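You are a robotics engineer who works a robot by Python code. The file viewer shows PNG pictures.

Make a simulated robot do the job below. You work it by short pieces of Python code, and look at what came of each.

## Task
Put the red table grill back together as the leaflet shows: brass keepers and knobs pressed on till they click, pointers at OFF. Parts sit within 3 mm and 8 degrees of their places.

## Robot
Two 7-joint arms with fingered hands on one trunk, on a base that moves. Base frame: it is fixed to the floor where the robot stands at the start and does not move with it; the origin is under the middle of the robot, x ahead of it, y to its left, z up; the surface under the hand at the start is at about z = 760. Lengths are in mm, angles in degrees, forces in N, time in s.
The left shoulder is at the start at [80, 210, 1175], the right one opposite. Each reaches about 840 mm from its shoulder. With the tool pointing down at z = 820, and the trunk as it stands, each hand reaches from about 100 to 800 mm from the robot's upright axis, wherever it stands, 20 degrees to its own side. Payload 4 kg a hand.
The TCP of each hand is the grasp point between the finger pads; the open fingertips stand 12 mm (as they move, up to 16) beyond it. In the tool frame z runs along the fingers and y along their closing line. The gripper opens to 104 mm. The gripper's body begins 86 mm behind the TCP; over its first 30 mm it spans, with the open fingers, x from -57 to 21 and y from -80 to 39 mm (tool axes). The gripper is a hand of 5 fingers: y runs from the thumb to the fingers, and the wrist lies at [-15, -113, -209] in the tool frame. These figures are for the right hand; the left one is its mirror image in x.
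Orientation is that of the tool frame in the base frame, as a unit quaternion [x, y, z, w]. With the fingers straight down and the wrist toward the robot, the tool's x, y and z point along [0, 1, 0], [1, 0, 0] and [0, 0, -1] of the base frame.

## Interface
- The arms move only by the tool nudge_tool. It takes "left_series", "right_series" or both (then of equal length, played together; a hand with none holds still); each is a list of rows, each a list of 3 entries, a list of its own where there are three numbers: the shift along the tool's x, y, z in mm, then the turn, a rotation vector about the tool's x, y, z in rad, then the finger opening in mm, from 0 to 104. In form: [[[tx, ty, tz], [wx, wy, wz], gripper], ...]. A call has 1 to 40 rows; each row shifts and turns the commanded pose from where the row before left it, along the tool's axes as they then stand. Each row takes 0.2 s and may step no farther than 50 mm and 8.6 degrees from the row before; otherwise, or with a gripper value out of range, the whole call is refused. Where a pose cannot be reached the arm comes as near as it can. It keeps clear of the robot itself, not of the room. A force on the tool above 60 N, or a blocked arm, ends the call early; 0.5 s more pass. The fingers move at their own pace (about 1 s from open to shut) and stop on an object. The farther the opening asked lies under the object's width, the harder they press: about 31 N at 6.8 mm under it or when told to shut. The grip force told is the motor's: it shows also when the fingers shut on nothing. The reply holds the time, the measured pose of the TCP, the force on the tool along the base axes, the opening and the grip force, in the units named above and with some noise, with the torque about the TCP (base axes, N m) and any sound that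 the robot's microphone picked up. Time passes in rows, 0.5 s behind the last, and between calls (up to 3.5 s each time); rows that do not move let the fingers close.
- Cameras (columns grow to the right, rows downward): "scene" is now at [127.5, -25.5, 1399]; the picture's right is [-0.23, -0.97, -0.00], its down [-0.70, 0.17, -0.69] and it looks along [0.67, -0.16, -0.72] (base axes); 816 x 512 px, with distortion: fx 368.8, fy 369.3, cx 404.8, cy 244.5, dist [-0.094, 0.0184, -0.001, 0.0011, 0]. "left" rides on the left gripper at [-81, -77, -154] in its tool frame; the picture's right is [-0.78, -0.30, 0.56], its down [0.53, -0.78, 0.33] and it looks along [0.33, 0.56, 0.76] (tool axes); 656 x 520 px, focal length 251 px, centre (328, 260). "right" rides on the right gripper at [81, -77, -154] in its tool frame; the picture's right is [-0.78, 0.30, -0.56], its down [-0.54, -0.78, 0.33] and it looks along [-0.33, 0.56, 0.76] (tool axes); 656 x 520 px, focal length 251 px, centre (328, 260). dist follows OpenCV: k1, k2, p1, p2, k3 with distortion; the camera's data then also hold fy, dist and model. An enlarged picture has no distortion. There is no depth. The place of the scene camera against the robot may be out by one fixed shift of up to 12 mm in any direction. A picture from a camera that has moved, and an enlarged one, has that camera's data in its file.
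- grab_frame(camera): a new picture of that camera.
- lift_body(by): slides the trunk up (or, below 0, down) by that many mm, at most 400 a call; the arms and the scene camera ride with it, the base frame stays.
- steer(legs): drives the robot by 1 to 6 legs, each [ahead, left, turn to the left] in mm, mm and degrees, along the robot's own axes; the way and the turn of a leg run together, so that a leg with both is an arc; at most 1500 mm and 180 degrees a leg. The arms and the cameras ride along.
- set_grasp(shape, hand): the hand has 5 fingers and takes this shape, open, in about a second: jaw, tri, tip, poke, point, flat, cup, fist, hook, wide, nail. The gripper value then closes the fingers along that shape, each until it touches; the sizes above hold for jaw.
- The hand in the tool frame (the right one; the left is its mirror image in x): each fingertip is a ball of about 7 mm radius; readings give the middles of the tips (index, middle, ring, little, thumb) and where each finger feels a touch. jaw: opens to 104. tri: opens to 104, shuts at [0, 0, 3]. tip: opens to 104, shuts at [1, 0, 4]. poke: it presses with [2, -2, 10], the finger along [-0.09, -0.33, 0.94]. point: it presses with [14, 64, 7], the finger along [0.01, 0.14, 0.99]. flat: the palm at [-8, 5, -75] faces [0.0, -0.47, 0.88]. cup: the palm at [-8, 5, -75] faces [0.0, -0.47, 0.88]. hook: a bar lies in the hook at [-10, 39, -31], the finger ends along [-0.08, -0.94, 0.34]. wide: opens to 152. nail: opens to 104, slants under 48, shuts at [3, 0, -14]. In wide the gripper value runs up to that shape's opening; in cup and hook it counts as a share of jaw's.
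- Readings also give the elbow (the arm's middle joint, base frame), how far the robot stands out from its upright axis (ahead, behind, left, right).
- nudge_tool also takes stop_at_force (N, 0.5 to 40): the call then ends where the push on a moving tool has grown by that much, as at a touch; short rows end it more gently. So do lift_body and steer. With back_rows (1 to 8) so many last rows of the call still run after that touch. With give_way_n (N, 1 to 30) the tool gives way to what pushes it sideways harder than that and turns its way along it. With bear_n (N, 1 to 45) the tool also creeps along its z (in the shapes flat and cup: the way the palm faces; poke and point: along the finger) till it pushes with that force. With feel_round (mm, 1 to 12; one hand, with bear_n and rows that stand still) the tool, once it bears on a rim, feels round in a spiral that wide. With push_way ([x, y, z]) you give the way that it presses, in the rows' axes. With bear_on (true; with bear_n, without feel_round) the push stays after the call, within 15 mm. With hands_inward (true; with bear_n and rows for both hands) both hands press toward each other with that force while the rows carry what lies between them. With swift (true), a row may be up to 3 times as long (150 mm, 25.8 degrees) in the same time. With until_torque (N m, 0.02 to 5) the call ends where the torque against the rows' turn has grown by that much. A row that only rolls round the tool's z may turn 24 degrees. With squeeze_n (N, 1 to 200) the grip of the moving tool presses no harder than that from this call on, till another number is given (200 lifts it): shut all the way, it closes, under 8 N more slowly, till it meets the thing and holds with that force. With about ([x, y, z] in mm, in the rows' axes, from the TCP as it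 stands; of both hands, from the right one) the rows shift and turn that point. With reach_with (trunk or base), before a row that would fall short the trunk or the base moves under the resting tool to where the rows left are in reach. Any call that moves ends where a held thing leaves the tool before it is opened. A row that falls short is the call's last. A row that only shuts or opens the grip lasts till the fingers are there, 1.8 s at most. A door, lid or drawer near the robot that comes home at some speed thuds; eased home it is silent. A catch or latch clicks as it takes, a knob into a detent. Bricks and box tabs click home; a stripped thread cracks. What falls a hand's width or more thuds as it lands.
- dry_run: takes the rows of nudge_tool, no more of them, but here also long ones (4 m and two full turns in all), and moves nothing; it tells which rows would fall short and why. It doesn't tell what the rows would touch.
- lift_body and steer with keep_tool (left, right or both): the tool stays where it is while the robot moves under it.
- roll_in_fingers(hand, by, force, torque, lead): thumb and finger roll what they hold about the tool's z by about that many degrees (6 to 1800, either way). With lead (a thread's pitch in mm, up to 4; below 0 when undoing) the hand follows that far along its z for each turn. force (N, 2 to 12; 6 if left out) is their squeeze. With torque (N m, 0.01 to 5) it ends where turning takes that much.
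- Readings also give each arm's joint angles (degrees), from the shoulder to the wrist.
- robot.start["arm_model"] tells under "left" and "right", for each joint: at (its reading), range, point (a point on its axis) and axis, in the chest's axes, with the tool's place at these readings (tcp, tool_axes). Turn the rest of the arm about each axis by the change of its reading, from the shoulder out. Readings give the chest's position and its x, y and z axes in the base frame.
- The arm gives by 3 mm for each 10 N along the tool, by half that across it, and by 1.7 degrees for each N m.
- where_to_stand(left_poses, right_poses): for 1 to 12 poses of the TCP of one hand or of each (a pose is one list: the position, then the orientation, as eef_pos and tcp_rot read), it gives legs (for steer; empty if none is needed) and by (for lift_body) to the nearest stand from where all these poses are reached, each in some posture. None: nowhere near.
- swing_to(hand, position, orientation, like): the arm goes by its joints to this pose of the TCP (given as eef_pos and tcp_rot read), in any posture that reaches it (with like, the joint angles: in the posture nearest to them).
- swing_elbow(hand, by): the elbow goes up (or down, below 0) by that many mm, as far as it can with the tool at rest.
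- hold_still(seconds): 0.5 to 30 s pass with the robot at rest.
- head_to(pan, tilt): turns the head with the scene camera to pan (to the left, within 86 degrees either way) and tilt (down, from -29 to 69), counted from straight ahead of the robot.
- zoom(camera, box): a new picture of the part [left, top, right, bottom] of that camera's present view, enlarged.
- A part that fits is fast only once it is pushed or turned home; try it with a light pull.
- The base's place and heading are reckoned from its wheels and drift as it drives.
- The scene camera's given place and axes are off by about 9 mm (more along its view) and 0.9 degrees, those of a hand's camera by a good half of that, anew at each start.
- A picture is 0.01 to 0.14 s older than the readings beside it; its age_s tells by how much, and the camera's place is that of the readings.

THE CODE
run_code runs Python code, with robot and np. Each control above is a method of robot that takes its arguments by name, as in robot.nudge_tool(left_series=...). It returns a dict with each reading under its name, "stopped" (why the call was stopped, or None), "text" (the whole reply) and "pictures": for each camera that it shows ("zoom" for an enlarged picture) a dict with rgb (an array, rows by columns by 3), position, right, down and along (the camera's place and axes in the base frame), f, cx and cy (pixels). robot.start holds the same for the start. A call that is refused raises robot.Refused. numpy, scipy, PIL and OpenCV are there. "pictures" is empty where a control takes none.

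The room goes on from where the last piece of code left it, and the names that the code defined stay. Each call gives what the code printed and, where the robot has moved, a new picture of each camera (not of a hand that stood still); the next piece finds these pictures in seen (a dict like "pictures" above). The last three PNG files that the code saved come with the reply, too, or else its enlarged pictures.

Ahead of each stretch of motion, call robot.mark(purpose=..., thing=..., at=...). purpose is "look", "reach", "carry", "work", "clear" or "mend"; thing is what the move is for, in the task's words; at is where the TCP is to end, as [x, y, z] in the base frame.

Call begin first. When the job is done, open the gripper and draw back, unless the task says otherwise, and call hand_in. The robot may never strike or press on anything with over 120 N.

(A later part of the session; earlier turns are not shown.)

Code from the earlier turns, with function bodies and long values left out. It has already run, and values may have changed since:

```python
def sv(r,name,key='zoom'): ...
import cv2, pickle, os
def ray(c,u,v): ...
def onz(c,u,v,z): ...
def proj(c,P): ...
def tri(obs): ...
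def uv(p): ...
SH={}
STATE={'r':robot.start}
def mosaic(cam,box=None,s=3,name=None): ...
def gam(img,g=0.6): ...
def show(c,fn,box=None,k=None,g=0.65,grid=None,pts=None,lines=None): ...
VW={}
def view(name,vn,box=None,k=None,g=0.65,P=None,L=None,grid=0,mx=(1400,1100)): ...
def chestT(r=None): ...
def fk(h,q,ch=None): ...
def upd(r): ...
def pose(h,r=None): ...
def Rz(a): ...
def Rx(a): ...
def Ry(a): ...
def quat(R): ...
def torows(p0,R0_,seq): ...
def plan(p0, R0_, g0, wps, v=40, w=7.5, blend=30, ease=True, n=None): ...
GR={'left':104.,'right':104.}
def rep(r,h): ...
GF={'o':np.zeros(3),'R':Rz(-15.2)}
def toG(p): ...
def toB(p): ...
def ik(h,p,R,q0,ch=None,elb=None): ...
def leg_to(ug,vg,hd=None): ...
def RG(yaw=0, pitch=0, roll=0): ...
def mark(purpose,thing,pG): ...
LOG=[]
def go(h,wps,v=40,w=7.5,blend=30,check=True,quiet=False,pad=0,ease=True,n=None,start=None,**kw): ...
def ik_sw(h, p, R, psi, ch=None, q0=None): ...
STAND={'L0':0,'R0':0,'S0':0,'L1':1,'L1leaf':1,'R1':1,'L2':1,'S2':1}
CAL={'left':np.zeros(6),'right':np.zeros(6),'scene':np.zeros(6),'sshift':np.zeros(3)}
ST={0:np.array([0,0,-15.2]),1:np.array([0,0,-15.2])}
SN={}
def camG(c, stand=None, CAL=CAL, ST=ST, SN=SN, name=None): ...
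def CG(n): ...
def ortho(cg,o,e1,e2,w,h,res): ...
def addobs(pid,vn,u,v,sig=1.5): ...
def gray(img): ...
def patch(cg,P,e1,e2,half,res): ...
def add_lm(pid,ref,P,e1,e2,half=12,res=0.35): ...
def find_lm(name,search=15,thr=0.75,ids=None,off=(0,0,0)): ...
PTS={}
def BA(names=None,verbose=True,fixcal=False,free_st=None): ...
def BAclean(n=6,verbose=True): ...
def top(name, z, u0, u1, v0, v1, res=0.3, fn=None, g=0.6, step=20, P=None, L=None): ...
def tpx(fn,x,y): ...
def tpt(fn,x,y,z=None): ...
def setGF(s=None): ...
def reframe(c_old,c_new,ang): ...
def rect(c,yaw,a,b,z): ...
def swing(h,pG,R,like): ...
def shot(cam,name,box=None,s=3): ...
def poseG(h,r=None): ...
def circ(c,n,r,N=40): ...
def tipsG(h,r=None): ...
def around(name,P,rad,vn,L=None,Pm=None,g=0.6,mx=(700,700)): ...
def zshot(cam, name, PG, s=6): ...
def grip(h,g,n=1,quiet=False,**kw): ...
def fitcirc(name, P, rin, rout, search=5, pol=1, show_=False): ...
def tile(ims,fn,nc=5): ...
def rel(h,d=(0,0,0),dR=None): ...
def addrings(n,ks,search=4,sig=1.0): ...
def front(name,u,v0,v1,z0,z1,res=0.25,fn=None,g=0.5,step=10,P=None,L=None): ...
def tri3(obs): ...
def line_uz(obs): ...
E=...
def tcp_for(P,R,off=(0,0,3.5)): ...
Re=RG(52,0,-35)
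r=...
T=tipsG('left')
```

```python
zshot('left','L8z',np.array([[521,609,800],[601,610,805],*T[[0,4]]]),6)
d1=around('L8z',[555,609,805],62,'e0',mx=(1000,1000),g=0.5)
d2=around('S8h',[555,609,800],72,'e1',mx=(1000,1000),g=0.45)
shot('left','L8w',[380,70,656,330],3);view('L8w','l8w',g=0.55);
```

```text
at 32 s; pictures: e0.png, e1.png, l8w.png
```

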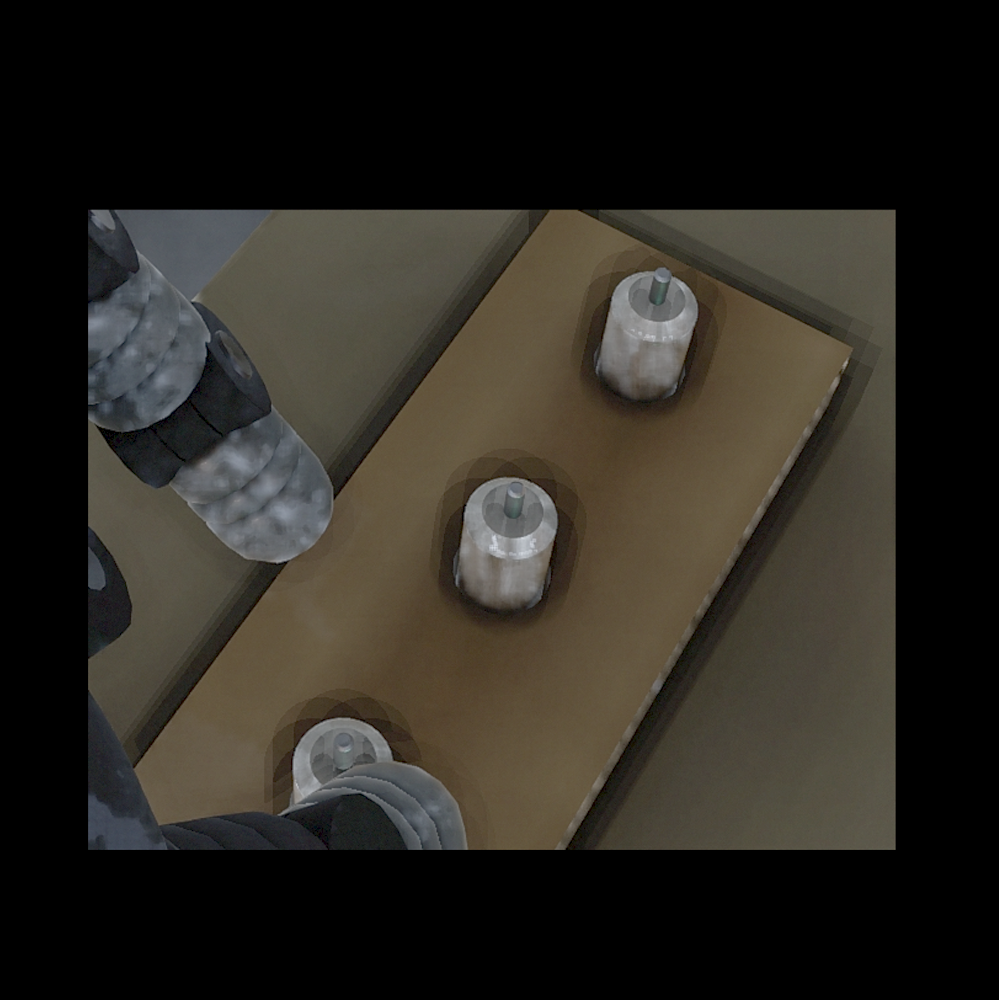

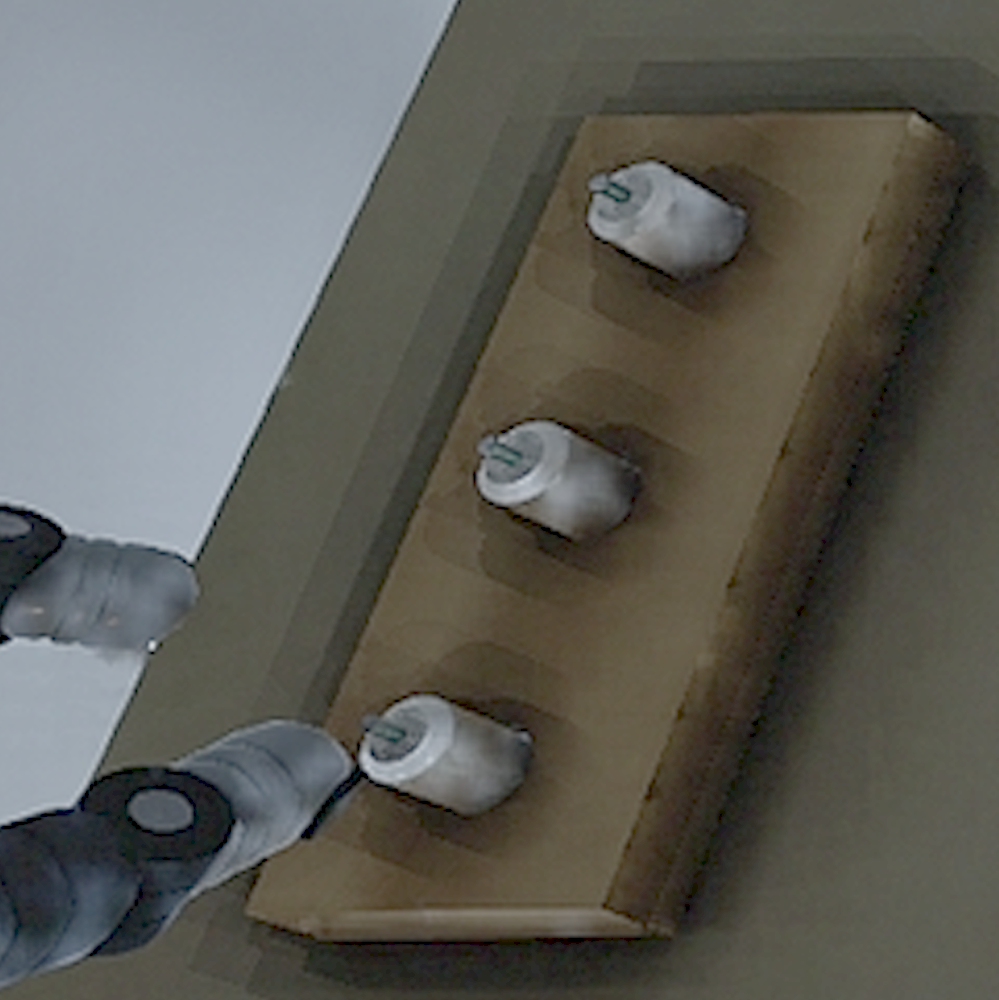

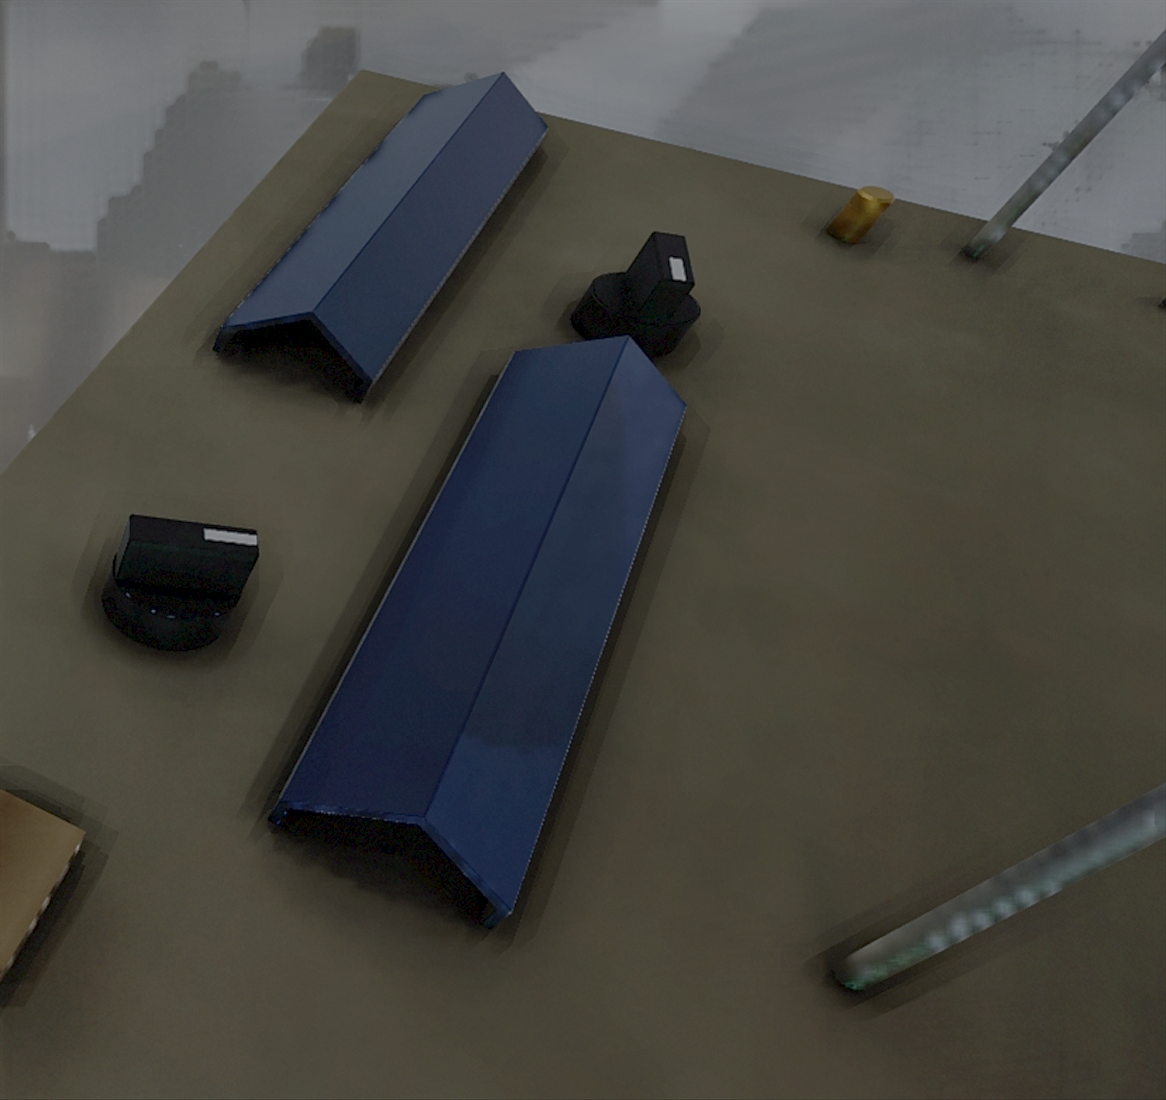

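```python
for k,a,b in (('el2p',(663,275),(597,183)),('el1p',(516,490),(486,446)),('el0p',(344,741),(370,722)),('el2t',(657,297),(622,198)),('el1t',(512,511),(512,461)),('el0t',(343,757),(395,738)),('blkBR',(852,349),(914,111))):
    addobs(k,'e0',*a,sig=2);addobs(k,'e1',*b,sig=3)
view('S0','v0',[250,210,680,590],mx=(1200,1100));view('S3','v1',[170,190,720,640],g=0.42,mx=(1200,1100));view('L3','v2',[0,0,700,800],g=0.55,mx=(1200,1100));
```

```text
at 32 s; pictures: v0.png, v1.png, v2.png
```

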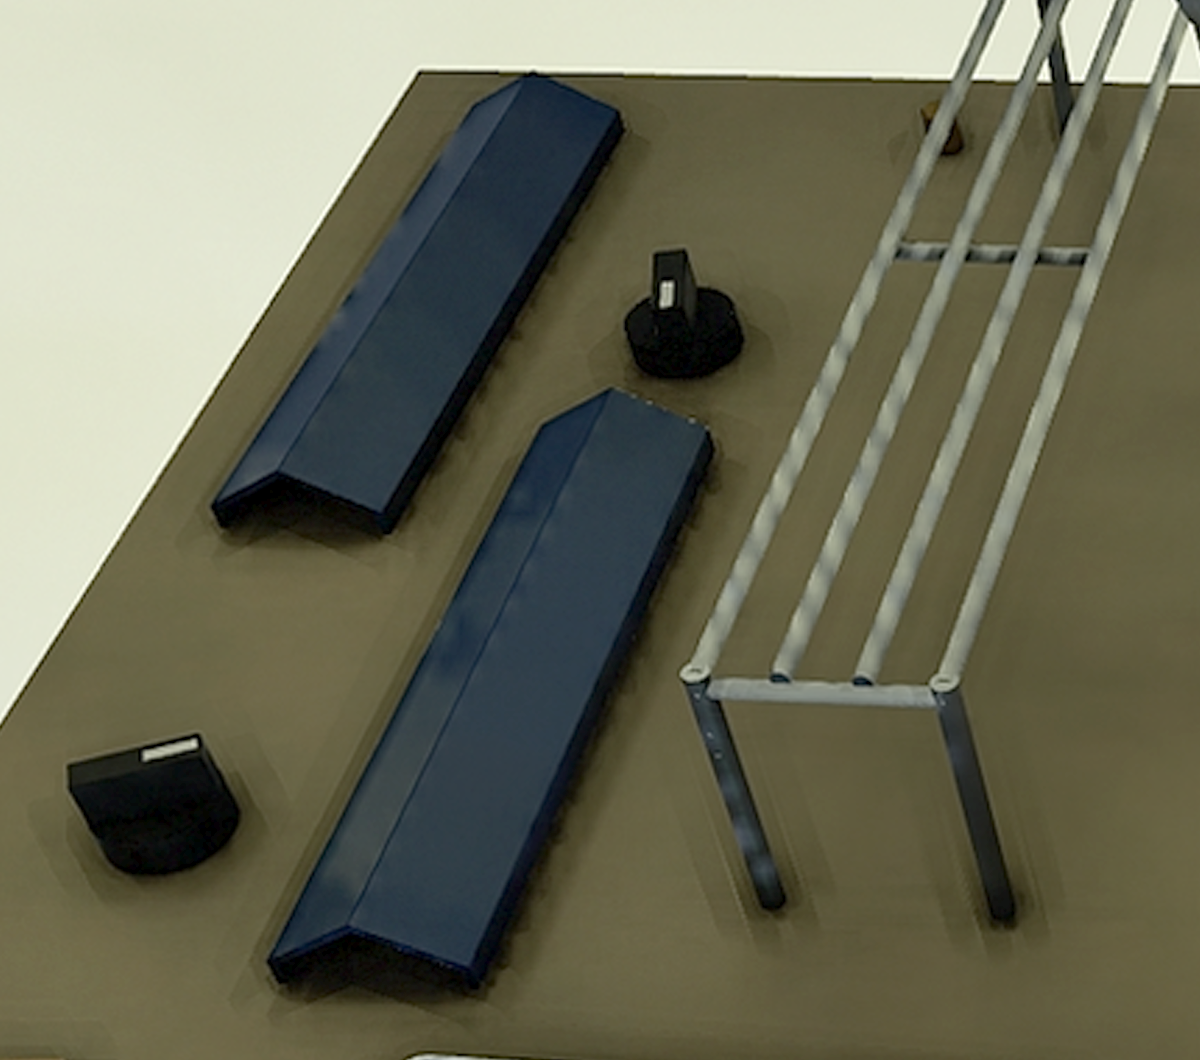

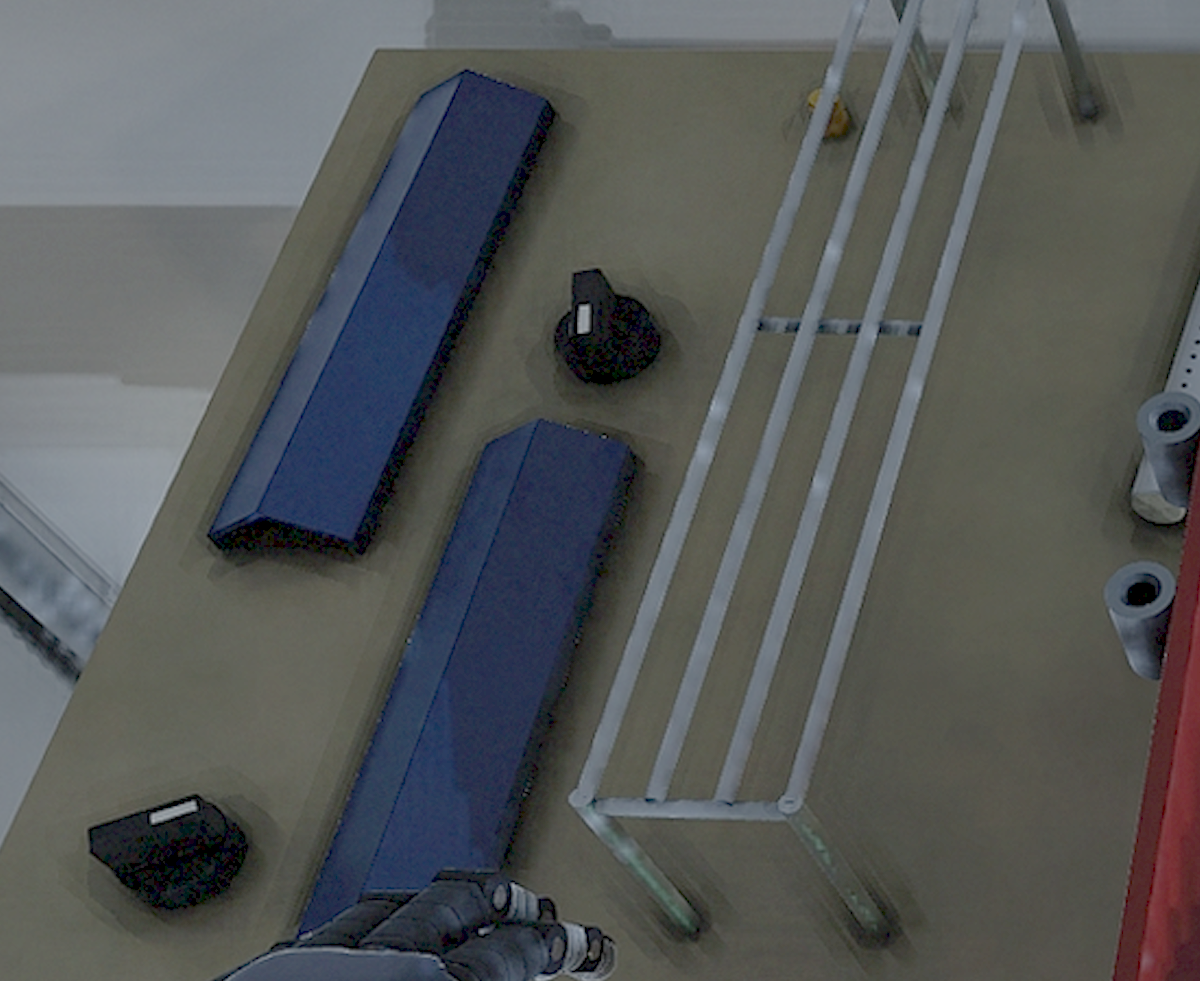

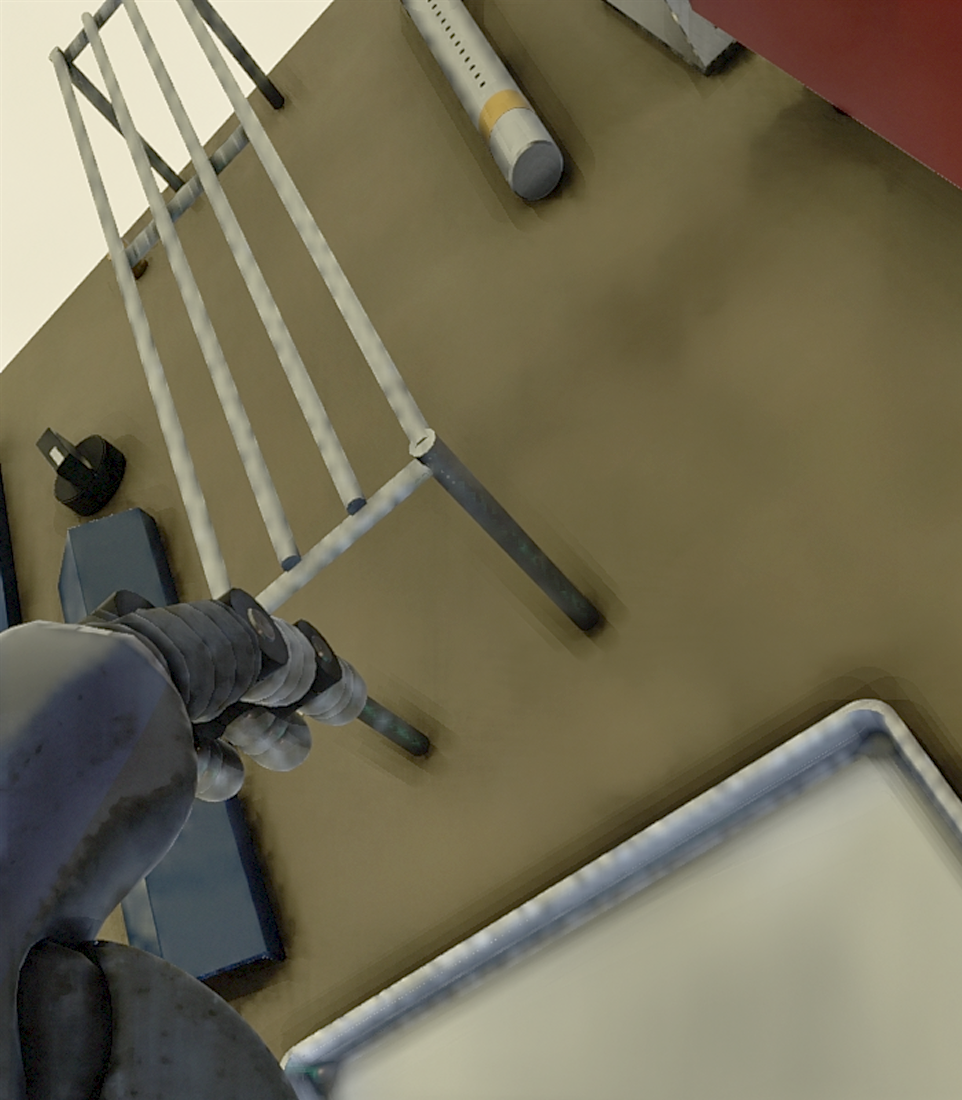

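```python
for k,o_ in {'tabBL':[('l8w',361,70),('v0',420,70),('v1',377,49)],
'tAf':[('l8w',503,72),('v0',533,71),('v1',465,69)],'tAn':[('l8w',314,312),('v0',280,470),('v1',256,512)],
'tBf':[('l8w',628,336),('v0',612,387),('v1',540,419),('v2',69,531)],'tBn':[('l8w',426,817),('v0',351,926)],
'tBfr':[('l8w',686,403),('v0',709,428),('v1',630,445),('v2',137,507)],'tBnr':[('l8w',511,911),('v0',477,964),('v2',270,955)],'tBnl':[('l8w',279,803),('v0',273,953)],'tBfl':[('l8w',515,352),('v0',539,427),('v1',484,446)],
'tAnr':[('l8w',372,381),('v0',387,513),('v1',356,539)],'tAfr':[('l8w',548,126),('v0',621,111),('v1',548,100)],
'kn1p':[('l8w',231,537),('v0',170,749),('v1',174,811)],'kn2p':[('l8w',677,268),('v0',667,294),('v1',584,318),('v2',56,456)],
'rkNR':[('v0',945,683),('v1',791,803),('v2',422,441)],'rkNL':[('v0',695,674),('v1',582,798)],'rkW2':[('v0',863,682),('v2',356,506)],'rkW3':[('v0',780,679),('v2',290,563)],
'keep3':[('l8w',875,194),('v1',821,97)]}.items():
    for a in o_: addobs(k,*a,sig=2.5)
for k,a,b in (('hubTh',(377,679),(763,420)),('hubDIP',(309,447),(696,300)),('hubPIP',(248,381),(595,293)),('hubM',(243,535),(640,390))):
    addobs(k,'l8',*a,sig=1.5);addobs(k,'s8',*b,sig=2)
BAclean()
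print({k:PTS[k].round(1) for k in PTS if k[:2] in('el','tA','tB','kn','rk','ke','ri','ta','pe')})
p,R=poseG('left')
for k in('hubTh','hubDIP','hubPIP','hubM'): print(k,((PTS[k]-p)@R).round(1))
T=tipsG('left')
ims=[around(n,T[[0,4]].mean(0),45,None,L=[circ(t,t-CG(n)['position'],7) for t in T[[0,1,4]]],mx=(700,700),g=0.45)['img'] for n in('L8','S8h')]
tile(ims,'a',2)
```

```text
bad []
left [-0.61 -2.97 -2.77 -0.49  0.47 -0.06] +- [0.7  0.73 1.93 0.05 0.06 0.06]
right [0.05 6.35 7.22 0.2  0.45 0.59] +- [1.28 0.98 1.7  0.09 0.07 0.07]
scene [-1.23 -0.91  3.24 -0.16 -0.52 -0.79] +- [3.19 2.48 2.58 0.07 0.06 0.06]
sshift [-4.23  1.98  1.23] ST {0: array([-10.37, -97.57, -14.27]), 1: array([ -11.01, -100.5 ,  -13.89])}
rms {'L0': 0.21, 'L1': 0.29, 'L1leaf': 0.13, 'L2': 0.25, 'L3': 0.33, 'L5': 0.26, 'L7': 0.18, 'L8': 0.2, 'L8w': 0.38, 'L8z': 0.16, 'R0': 0.22, 'R1': 0.37, 'S0': 0.27, 'S2': 0.13, 'S3': 0.13, 'S5': 0.26, 'S7': 0.13, 'S8h': 0.55}
bad []
{'keep1': array([ 742.4, -259.3,  781.6]), 'keep2': array([ 954. , -274.3,  780.8]), 'pegL': array([804.1, 126.2, 857.5]), 'pegM': array([804.7,  -3.4, 856.5]), 'pegR': array([ 804.1, -133.2,  857.2]), 'ringL': array([801.3,  82.5, 854.1]), 'ringM': array([801.5, -47.4, 853.6]), 'ringR': array([ 801.1, -177. ,  854.1]), 'tabBR': array([1172. , -682.2,  762.4]), 'ribBl': array([758.3,  46.1, 821.3]), 'ribBr': array([758.4, -53.4, 821.1]), 'ribFl': array([640.7,  46.1, 821.2]), 'ribFr': array([640.7, -53.4, 821.1]), 'ribLb': array([739.1, 100.5, 821.2]), 'ribLf': array([659.7, 100.5, 821.4]), 'ribRb': array([ 739.4, -107.3,  821.1]), 'ribRf': array([ 659.6, -107.1,  821.3]), 'el0p': array([523.1, 606.9, 801.4]), 'el0t': array([523.1, 607. , 796.1]), 'el1p': array([563. , 607.7, 801.7]), 'el1t': array([562.9, 607.6, 796.2]), 'el2p': array([603.2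, 608.5, 801.7]), 'el2t': array([603.1, 608.5, 796.3]), 'keep3': array([1123. ,  445.5,  780.3]), 'kn1p': array([734.6, 592.5, 793.6]), 'kn2p': array([975.2, 508.8, 793.5]), 'rkNL': array([705. , 408. , 856.3]), 'rkNR': array([702.4, 336.9, 857.9]), 'rkW2': array([703.2, 360.3, 856.4]), 'rkW3': array([702.7, 383.4, 857.3]), 'tAf': array([1129.9,  607.5,  789.8]), 'tAfr': array([1129.4,  577. ,  772.7]), 'tAn': array([874.2, 613.1, 790.1]), 'tAnr': array([875.5, 583.6, 771.4]), 'tBf': array([923.6, 514.6, 789.8]), 'tBfl': array([922. , 544.5, 773.6]), 'tBfr': array([924. , 484.9, 773.2]), 'tBn': array([668.3, 515. , 789.3]), 'tBnl': array([670.4, 545.1, 771.2]), 'tBnr': array([668.3, 485. , 772. ]), 'tabBL': array([1175.3,  677.4,  761.9])}
hubTh [ -8.9 -31.9 -19.1]
hubDIP [ -7.4  27.7 -11.8]
hubPIP [-11.3  33.8 -36.7]
hubM [  2.9   3.4 -33.1]
at 32 s; pictures: a.png
```

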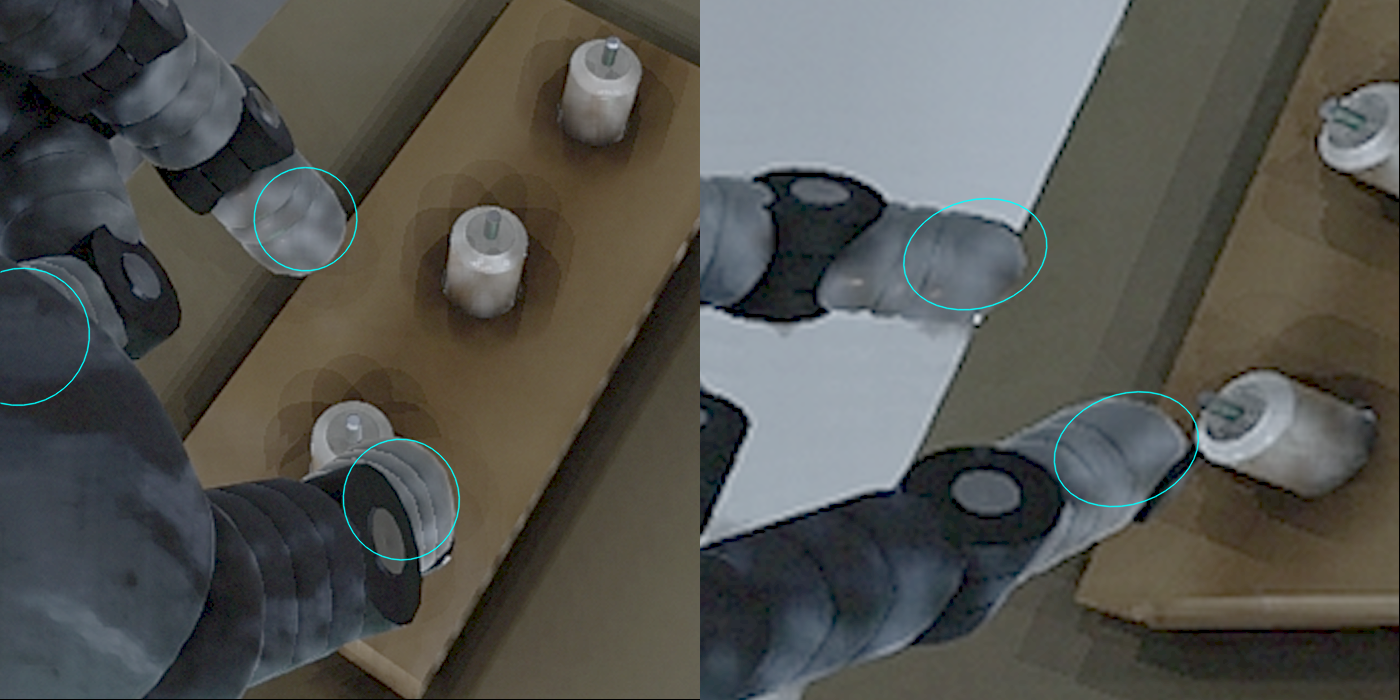

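```python
def anchor():
    cen=np.mean([PTS[k] for k in('ringL','ringM','ringR')],0)
    a=np.mean([np.degrees(np.arctan2(-(PTS[l]-PTS[r_])[0],(PTS[l]-PTS[r_])[1])) for l,r_ in (('ringL','ringR'),('pn0','pn2'),('pn3','pn5'))])
    Q=Rz(a);co=np.array([*cen[:2],0]);cn=np.array([800,-43.6,0])
    reframe(co[:2],cn[:2],a)
    for k in PTS: PTS[k]=(PTS[k]-co)@Q+cn
anchor();print(PTS['el0t'],PTS['ringL'],PTS['pegM'],poseG('left')[0])
Re=RG(52,0,-35)
pin=PTS['el0t']-[0,0,6.8]
r=go('left',[(tcp_for(pin+[0,0,18],Re),Re,24),(tcp_for(pin,Re),Re,24)],v=10,blend=0,stop_at_force=5)
zshot('left','L9z',np.array([pin]),6);zshot('scene','S9z',np.array([pin]),6)
T=tipsG('left')
tile([around(n,pin,35,None,L=[circ(t,t-CG(n)['position'],7) for t in T[[0,4]]],Pm=[PTS['el0t'],PTS['el0p']],mx=(700,700),g=0.45)['img'] for n in('L9z','S9z')],'a',2)
p,R=poseG('left');print('pinch point in tool',(pin-p)@R,r['left_fingertips'])
```

```text
[521.69 610.66 796.08] [800.02  86.19 854.14] [803.36   0.27 856.53] [519.11 612.33 831.6 ]
left t 34.6 stop: None | tcp [519.45 613.86 791.1 ] F [0.3, 0.1, 1.2] T [0.01, 0.0, 0.0] w 22.7 gf 0.1 elbow [ 215.48  342.29 1025.3 ] q [-58.6, -27.9, 113.5, 58.9, 77.1, -49.5, -27.4]
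   extra {"left joints allow a turn about the tool's z of": [50.0, -130.0]}
pinch point in tool [-2.   -1.14  3.64] [[-0.5, 18.7, 3.9], [9.7, -3.7, -47.0], [25.1, -6.7, -56.3], [36.9, -7.7, -61.6], [-0.5, -20.9, 2.9]]
at 35 s; pictures: scene, left, a.png
```

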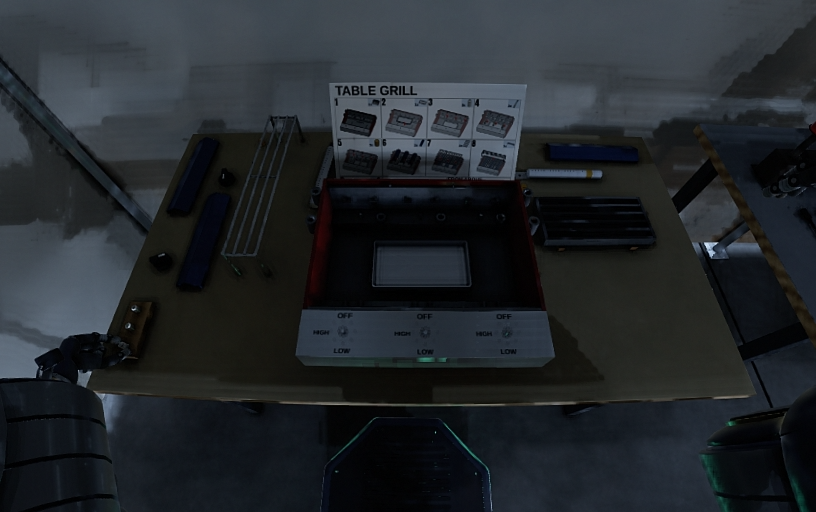

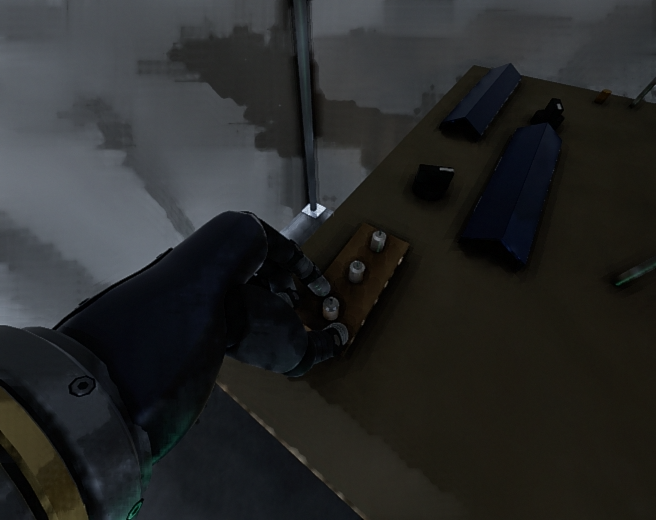

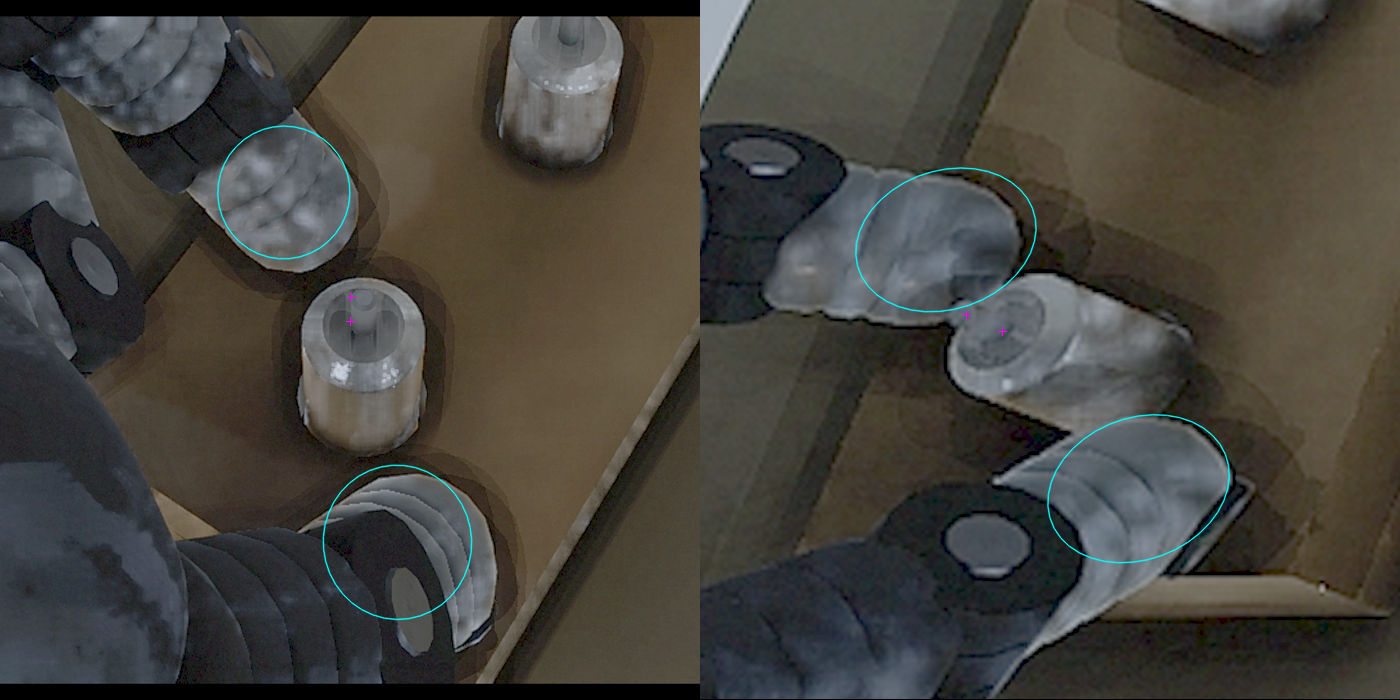

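```python
A=[]
for i in range(8):
    r=robot.grab_frame(camera='left');c=r['pictures']['left']
    if i==0: print(r.keys())
    A.append([*c['position'],*(1000*c['along']),*(1000*c['right'])])
A=np.array(A);print(A);print(A.std(0))
print(SH['L9z']['position'],1000*SH['L9z']['along'])
p,R=pose('left');print(p+R@[-81,-77,-154],(SH['L9z']['position']-p)@R)
for n in('L0','L1','L2','L3','L5','L7','L8'):
    p,R=pose('left',SH[n]['state']);print(n,(SH[n]['position']-p)@R,1000*SH[n]['along']@R)
```

```text
dict_keys(['stopped', 'text', 'taken', 'pictures'])
[[ 566.5  334.6  964.1  536.2  212.2 -817.   356.9 -934.1   -8.3]
 [ 566.5  334.6  964.1  536.2  212.2 -817.   356.9 -934.1   -8.3]
 [ 566.5  334.6  964.1  536.2  212.2 -817.   356.9 -934.1   -8.3]
 [ 566.5  334.6  964.1  536.2  212.2 -817.   356.9 -934.1   -8.3]
 [ 566.5  334.6  964.1  536.2  212.2 -817.   356.9 -934.1   -8.3]
 [ 566.5  334.6  964.1  536.2  212.2 -817.   356.9 -934.1   -8.3]
 [ 566.5  334.6  964.1  536.2  212.2 -817.   356.9 -934.1   -8.3]
 [ 566.5  334.6  964.1  536.2  212.2 -817.   356.9 -934.1   -8.3]]
[0. 0. 0. 0. 0. 0. 0. 0. 0.]
[566.5 334.6 964.1] [ 536.2  212.2 -817. ]
[567.13 337.04 963.87] [ -82.38  -79.01 -153.3 ]
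L0 [ -81.96  -77.34 -154.51] [331.95 557.35 761.07]
L1 [ -82.1   -76.14 -154.4 ] [333.79 553.99 762.74]
L2 [ -81.97  -77.93 -154.38] [333.11 555.36 762.  ]
L3 [ -82.44  -76.98 -152.92] [334.69 554.03 762.22]
L5 [ -80.91  -77.37 -154.09] [329.9  557.61 761.81]
L7 [ -79.53  -77.04 -154.48] [332.55 556.05 761.7 ]
L8 [ -80.65  -77.34 -154.53] [335.72 554.98 761.15]
at 35 s; pictures: none, as the robot has not moved
```

```python
A=[];B=[];ims=[]
for i in range(6):
    r=upd(robot.hold_still(seconds=0.5));p,R=pose('left')
    z=robot.zoom(camera='left',box=[276,265,276+109.3,265+86.7])['pictures']['zoom'];ims.append(gray(z['rgb']))
    sh=cv2.phaseCorrelate(ims[0],ims[-1])[0]
    A.append([*p,*z['position'],*((z['position']-p)@R),*(1000*z['along']),*sh,*r['chest position']])
    print(r['clock'],np.array(A[-1]).round(1),r['left_joint angles'],r['left_fingertips'][0],list(r['pictures']))
print(np.std(A,0).round(2));print({k:v.round(2) for k,v in SN.items()})
```

```text
35.1 [ 641.1  366.7  791.1  566.6  334.6  964.2  -82.5  -79.2 -153.2  536.   212.1 -817.1    0.5    0.   209.5 -128.5 1294.5] [-58.6, -27.9, 113.5, 58.9, 77.1, -49.5, -27.3] [-0.5, 18.7, 3.9] []
35.6 [ 641.1  366.7  791.2  566.6  334.6  964.2  -82.5  -79.2 -153.1  536.   212.1 -817.1    0.5    0.   209.5 -128.5 1294.5] [-58.6, -27.9, 113.5, 58.9, 77.1, -49.5, -27.3] [-0.5, 18.7, 3.9] []
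36.1 [ 641.1  366.7  791.2  566.6  334.6  964.2  -82.5  -79.2 -153.1  536.   212.1 -817.1    0.5   -0.   209.5 -128.5 1294.5] [-58.6, -27.9, 113.5, 58.9, 77.1, -49.5, -27.3] [-0.5, 18.7, 3.9] []
36.6 [ 641.1  366.7  791.2  566.6  334.6  964.2  -82.5  -79.2 -153.1  536.   212.1 -817.1    0.5   -0.   209.5 -128.5 1294.5] [-58.6, -27.9, 113.5, 58.9, 77.1, -49.5, -27.3] [-0.5, 18.7, 3.9] []
37.1 [ 641.1  366.7  791.2  566.6  334.6  964.2  -82.5  -79.2 -153.1  536.   212.1 -817.1    0.5    0.   209.5 -128.5 1294.5] [-58.6, -27.9, 113.5, 58.9, 77.1, -49.5, -27.3] [-0.5, 18.7, 3.9] []
37.6 [ 641.1  366.7  791.2  566.6  334.6  964.2  -82.5  -79.2 -153.1  536.   212.1 -817.1    0.5   -0.   209.5 -128.5 1294.5] [-58.6, -27.9, 113.5, 58.9, 77.1, -49.5, -27.3] [-0.5, 18.7, 3.9] []
[0.   0.   0.04 0.   0.   0.   0.02 0.   0.03 0.   0.   0.   0.02 0.01 0.   0.   0.  ]
{'L0': array([-0.03,  0.13,  0.21, -0.05, -0.  ,  0.02]), 'L1': array([-0.02, -0.14, -0.09,  0.01, -0.  , -0.02]), 'L1leaf': array([-0.08, -0.19, -0.04,  0.04, -0.01,  0.01]), 'L2': array([-0.07,  0.14,  0.43, -0.03, -0.02,  0.01]), 'R0': array([ 0.01,  0.16,  0.13, -0.02,  0.01, -0.  ]), 'R1': array([-0.01, -0.09, -0.09,  0.03, -0.01,  0.01]), 'S0': array([ 0.02, -0.14, -0.09,  0.  ,  0.  , -0.  ]), 'S2': array([ 0.01, -0.02,  0.13, -0.01, -0.01, -0.  ]), 'L5': array([-0.09,  0.3 ,  0.08, -0.03, -0.01, -0.01]), 'L7': array([ 0.19, -0.05, -0.5 ,  0.03,  0.03, -0.  ]), 'S3': array([-0.04,  0.05,  0.01,  0.  , -0.  , -0.01]), 'S5': array([-0.  ,  0.04, -0.05,  0.01, -0.  ,  0.01]), 'S7': array([-0.04,  0.03, -0.03,  0.  , -0.01,  0.01]), 'L3': array([ 0.13, -0.09,  0.06,  0.01,  0.02,  0.  ]), 'L8': array([-0.03, -0.11, -0.03,  0.01, -0.  ,  0.  ]), 'L8w': array([ 0.1 , -0.09, -0.07,  0.01,  0.02, -0.  ]), 'L8z': array([-0.1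 ,  0.08, -0.05, -0.  , -0.01, -0.  ]), 'S8h': array([ 0.04,  0.04,  0.04, -0.01,  0.02, -0.01])}
at 38 s; pictures: scene, 192_zoom.png, 194_zoom.png, 196_zoom.png
```

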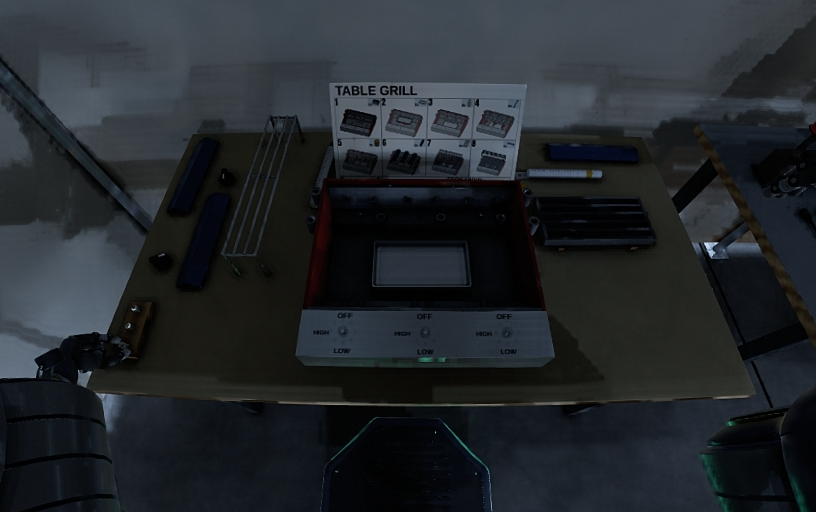

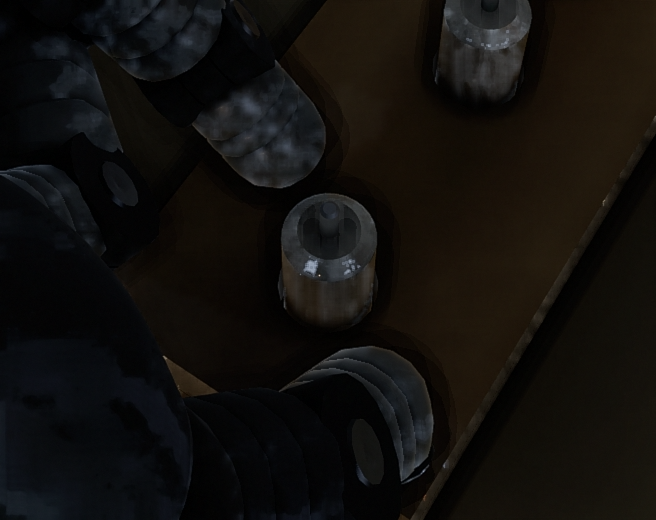

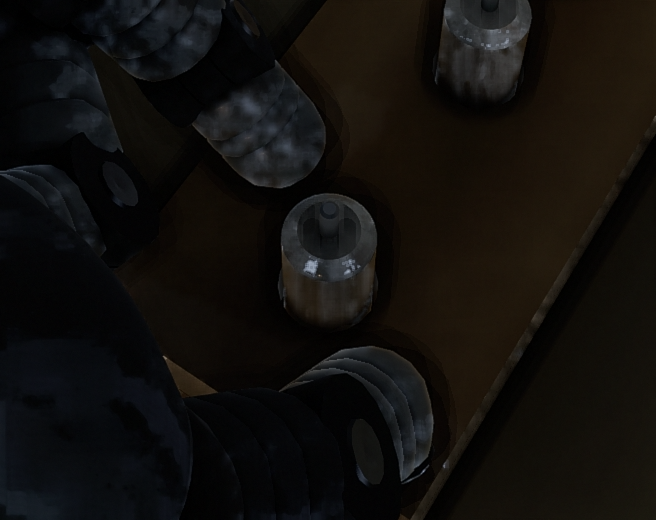

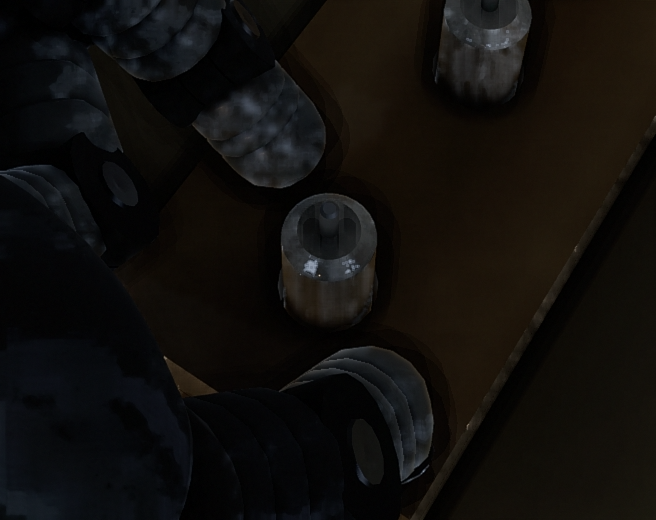

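```python
XT={'left':[],'right':[]}
def learnX(c,st):
    p,R=pose(c['cam'],st);XT[c['cam']].append(np.vstack([(np.array(c['position'])-p)@R,np.array([c['right'],c['down'],c['along']])@R]))
for n in('L0','L1','L2','L3','L4','L5','L6','L7','L8','L9z','R0','R1'): learnX(SH[n],SH[n]['state'])
_upd0=upd
def upd(r):
    STATE['r']={**{k:v for k,v in STATE['r'].items() if not k.endswith('_touch')},**r}
    for h in('left','right'):
        if h in r.get('pictures',{}) and h+'_eef_pos' in r: learnX({**r['pictures'][h],'cam':h},r)
    return r
def camTool(c):
    # calibrated camera in its own tool frame
    X=np.mean(XT[c['cam']],0);d=dict(c);d.update(position=X[0],right=X[1],down=X[2],along=X[3])
    return camG(d,0,CAL,{0:np.zeros(3)},{},'x')
def camRigid(name,pr=None):
    # camera placed rigidly on the read tool pose, in frame G
    c=SH[name] if name in SH else VW[name];t=camTool(c)
    if pr is None:
        s=ST[STAND[c.get('src') or c['name']]];p,R=pose(c['cam'],c['state']);Q=Rz(s[2]);p=(p-[s[0],s[1],0])@Q;R=Q.T@R
    else: p,R=pr
    t.update(position=p+R@t['position'],right=R@t['right'],down=R@t['down'],along=R@t['along']);return t
print(np.mean(XT['left'],0),np.std(XT['left'],0)[0])
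cr=camRigid('L9z');T=tipsG('left');p,R=poseG('left')
o=top(cr,796.1,495,550,580,640,0.07,'t1',g=0.4,step=5,P=[PTS['el0t']],L=[circ(t,t-cr['position'],7) for t in T[[0,4]]]+[circ(PTS['el0t'],[0,0,1],6)])
print(T[[0,4]],T[[0,4]].mean(0))
```

```text
[[ -81.64  -77.52 -154.14]
 [  -0.78   -0.3     0.56]
 [   0.54   -0.78    0.33]
 [   0.33    0.56    0.76]] [0.92 0.85 0.53]
[[533.05 626.87 788.22]
 [508.27 595.99 789.21]] [520.66 611.43 788.71]
at 38 s; pictures: t1.png
```

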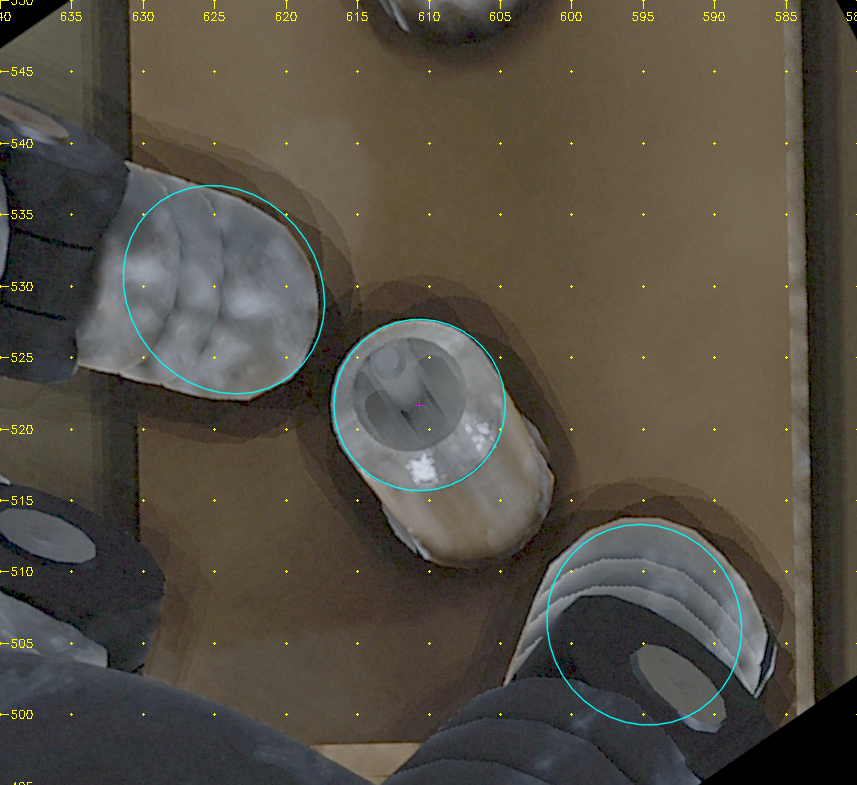

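```python
def rowsG(h,steps):
    # steps: (dG, dR or None, grip) in frame G, one row each
    p,R=pose(h);seq=[];p0,R0_=p,R
    for d,dR,g in steps:
        p=p+GF['R']@np.array(d,float)
        if dR is not None: R=GF['R']@dR@GF['R'].T@R
        seq.append((p,R,g))
    return torows(p0,R0_,seq)
def step(h,steps,quiet=False,**kw):
    rows=rowsG(h,steps);r=upd(robot.nudge_tool(**{h+'_series':rows},**kw));GR[h]=rows[-1][2];LOG.append(r['text'])
    if not quiet: rep(r,h)
    return r
r=step('left',[([1.1,-0.6,0],None,19),([0,0,0],None,0),([0,0,0],None,0)],squeeze_n=7);print(r['left_fingertips'])
zshot('left','L10z',np.array([pin]),6)
mark('carry','electrode',[800,86,872])
r=step('left',[([0,0,z],None,0) for z in (3,5,7,9,12)]);print(r['left_fingertips'])
zshot('left','L11z',tipsG('left')[[0,4]].mean(0,keepdims=True),6);zshot('scene','S11z',tipsG('left')[[0,4]].mean(0,keepdims=True)-[0,0,10],6)
tile([view(n,None,g=0.45,k=1)['img'] for n in('L10z','L11z','S11z')],'a',2)
```

```text
left t 39.5 stop: None | tcp [521.75 612.47 791.  ] F [0.4, -0.2, 1.1] T [0.0, 0.04, -0.03] w 7.4 gf 7.3 elbow [ 215.48  342.29 1025.3 ] q [-58.7, -27.8, 113.4, 59.0, 76.9, -49.3, -27.1]
   extra {'left_mean force': [-0.27, -0.01, -0.1], 'left_touch': [[-0.4, 5.4, 4.9], None, None, None, [-2.0, -6.7, 3.2]], 'right_mean force': [-0.27, -0.35, -0.11], "left joints allow a turn about the tool's z of": [50.0, -130.0]}
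[[-0.7, 8.7, 3.9], [9.3, -4.3, -53.2], [25.1, -7.1, -62.1], [36.1, -6.2, -66.8], [0.3, -12.4, 2.8]]
left t 40.9 stop: None | tcp [520.59 612.19 827.9 ] F [0.2, 0.7, 1.0] T [0.02, -0.04, 0.0] w 7.4 gf 7.1 elbow [ 206.75  340.96 1026.5 ] q [-54.9, -28.6, 111.4, 66.9, 72.8, -52.7, -19.5]
   extra {'left_touch': [[-1.0, 5.7, 4.8], None, None, None, [-2.5, -7.1, 2.6]], "left joints allow a turn about the tool's z of": [60.0, -140.0]}
[[-0.7, 8.7, 3.9], [8.3, -3.0, -58.7], [24.4, -4.3, -66.3], [36.9, -4.7, -70.9], [0.3, -12.4, 2.8]]
at 41 s; pictures: scene, left, a.png
```

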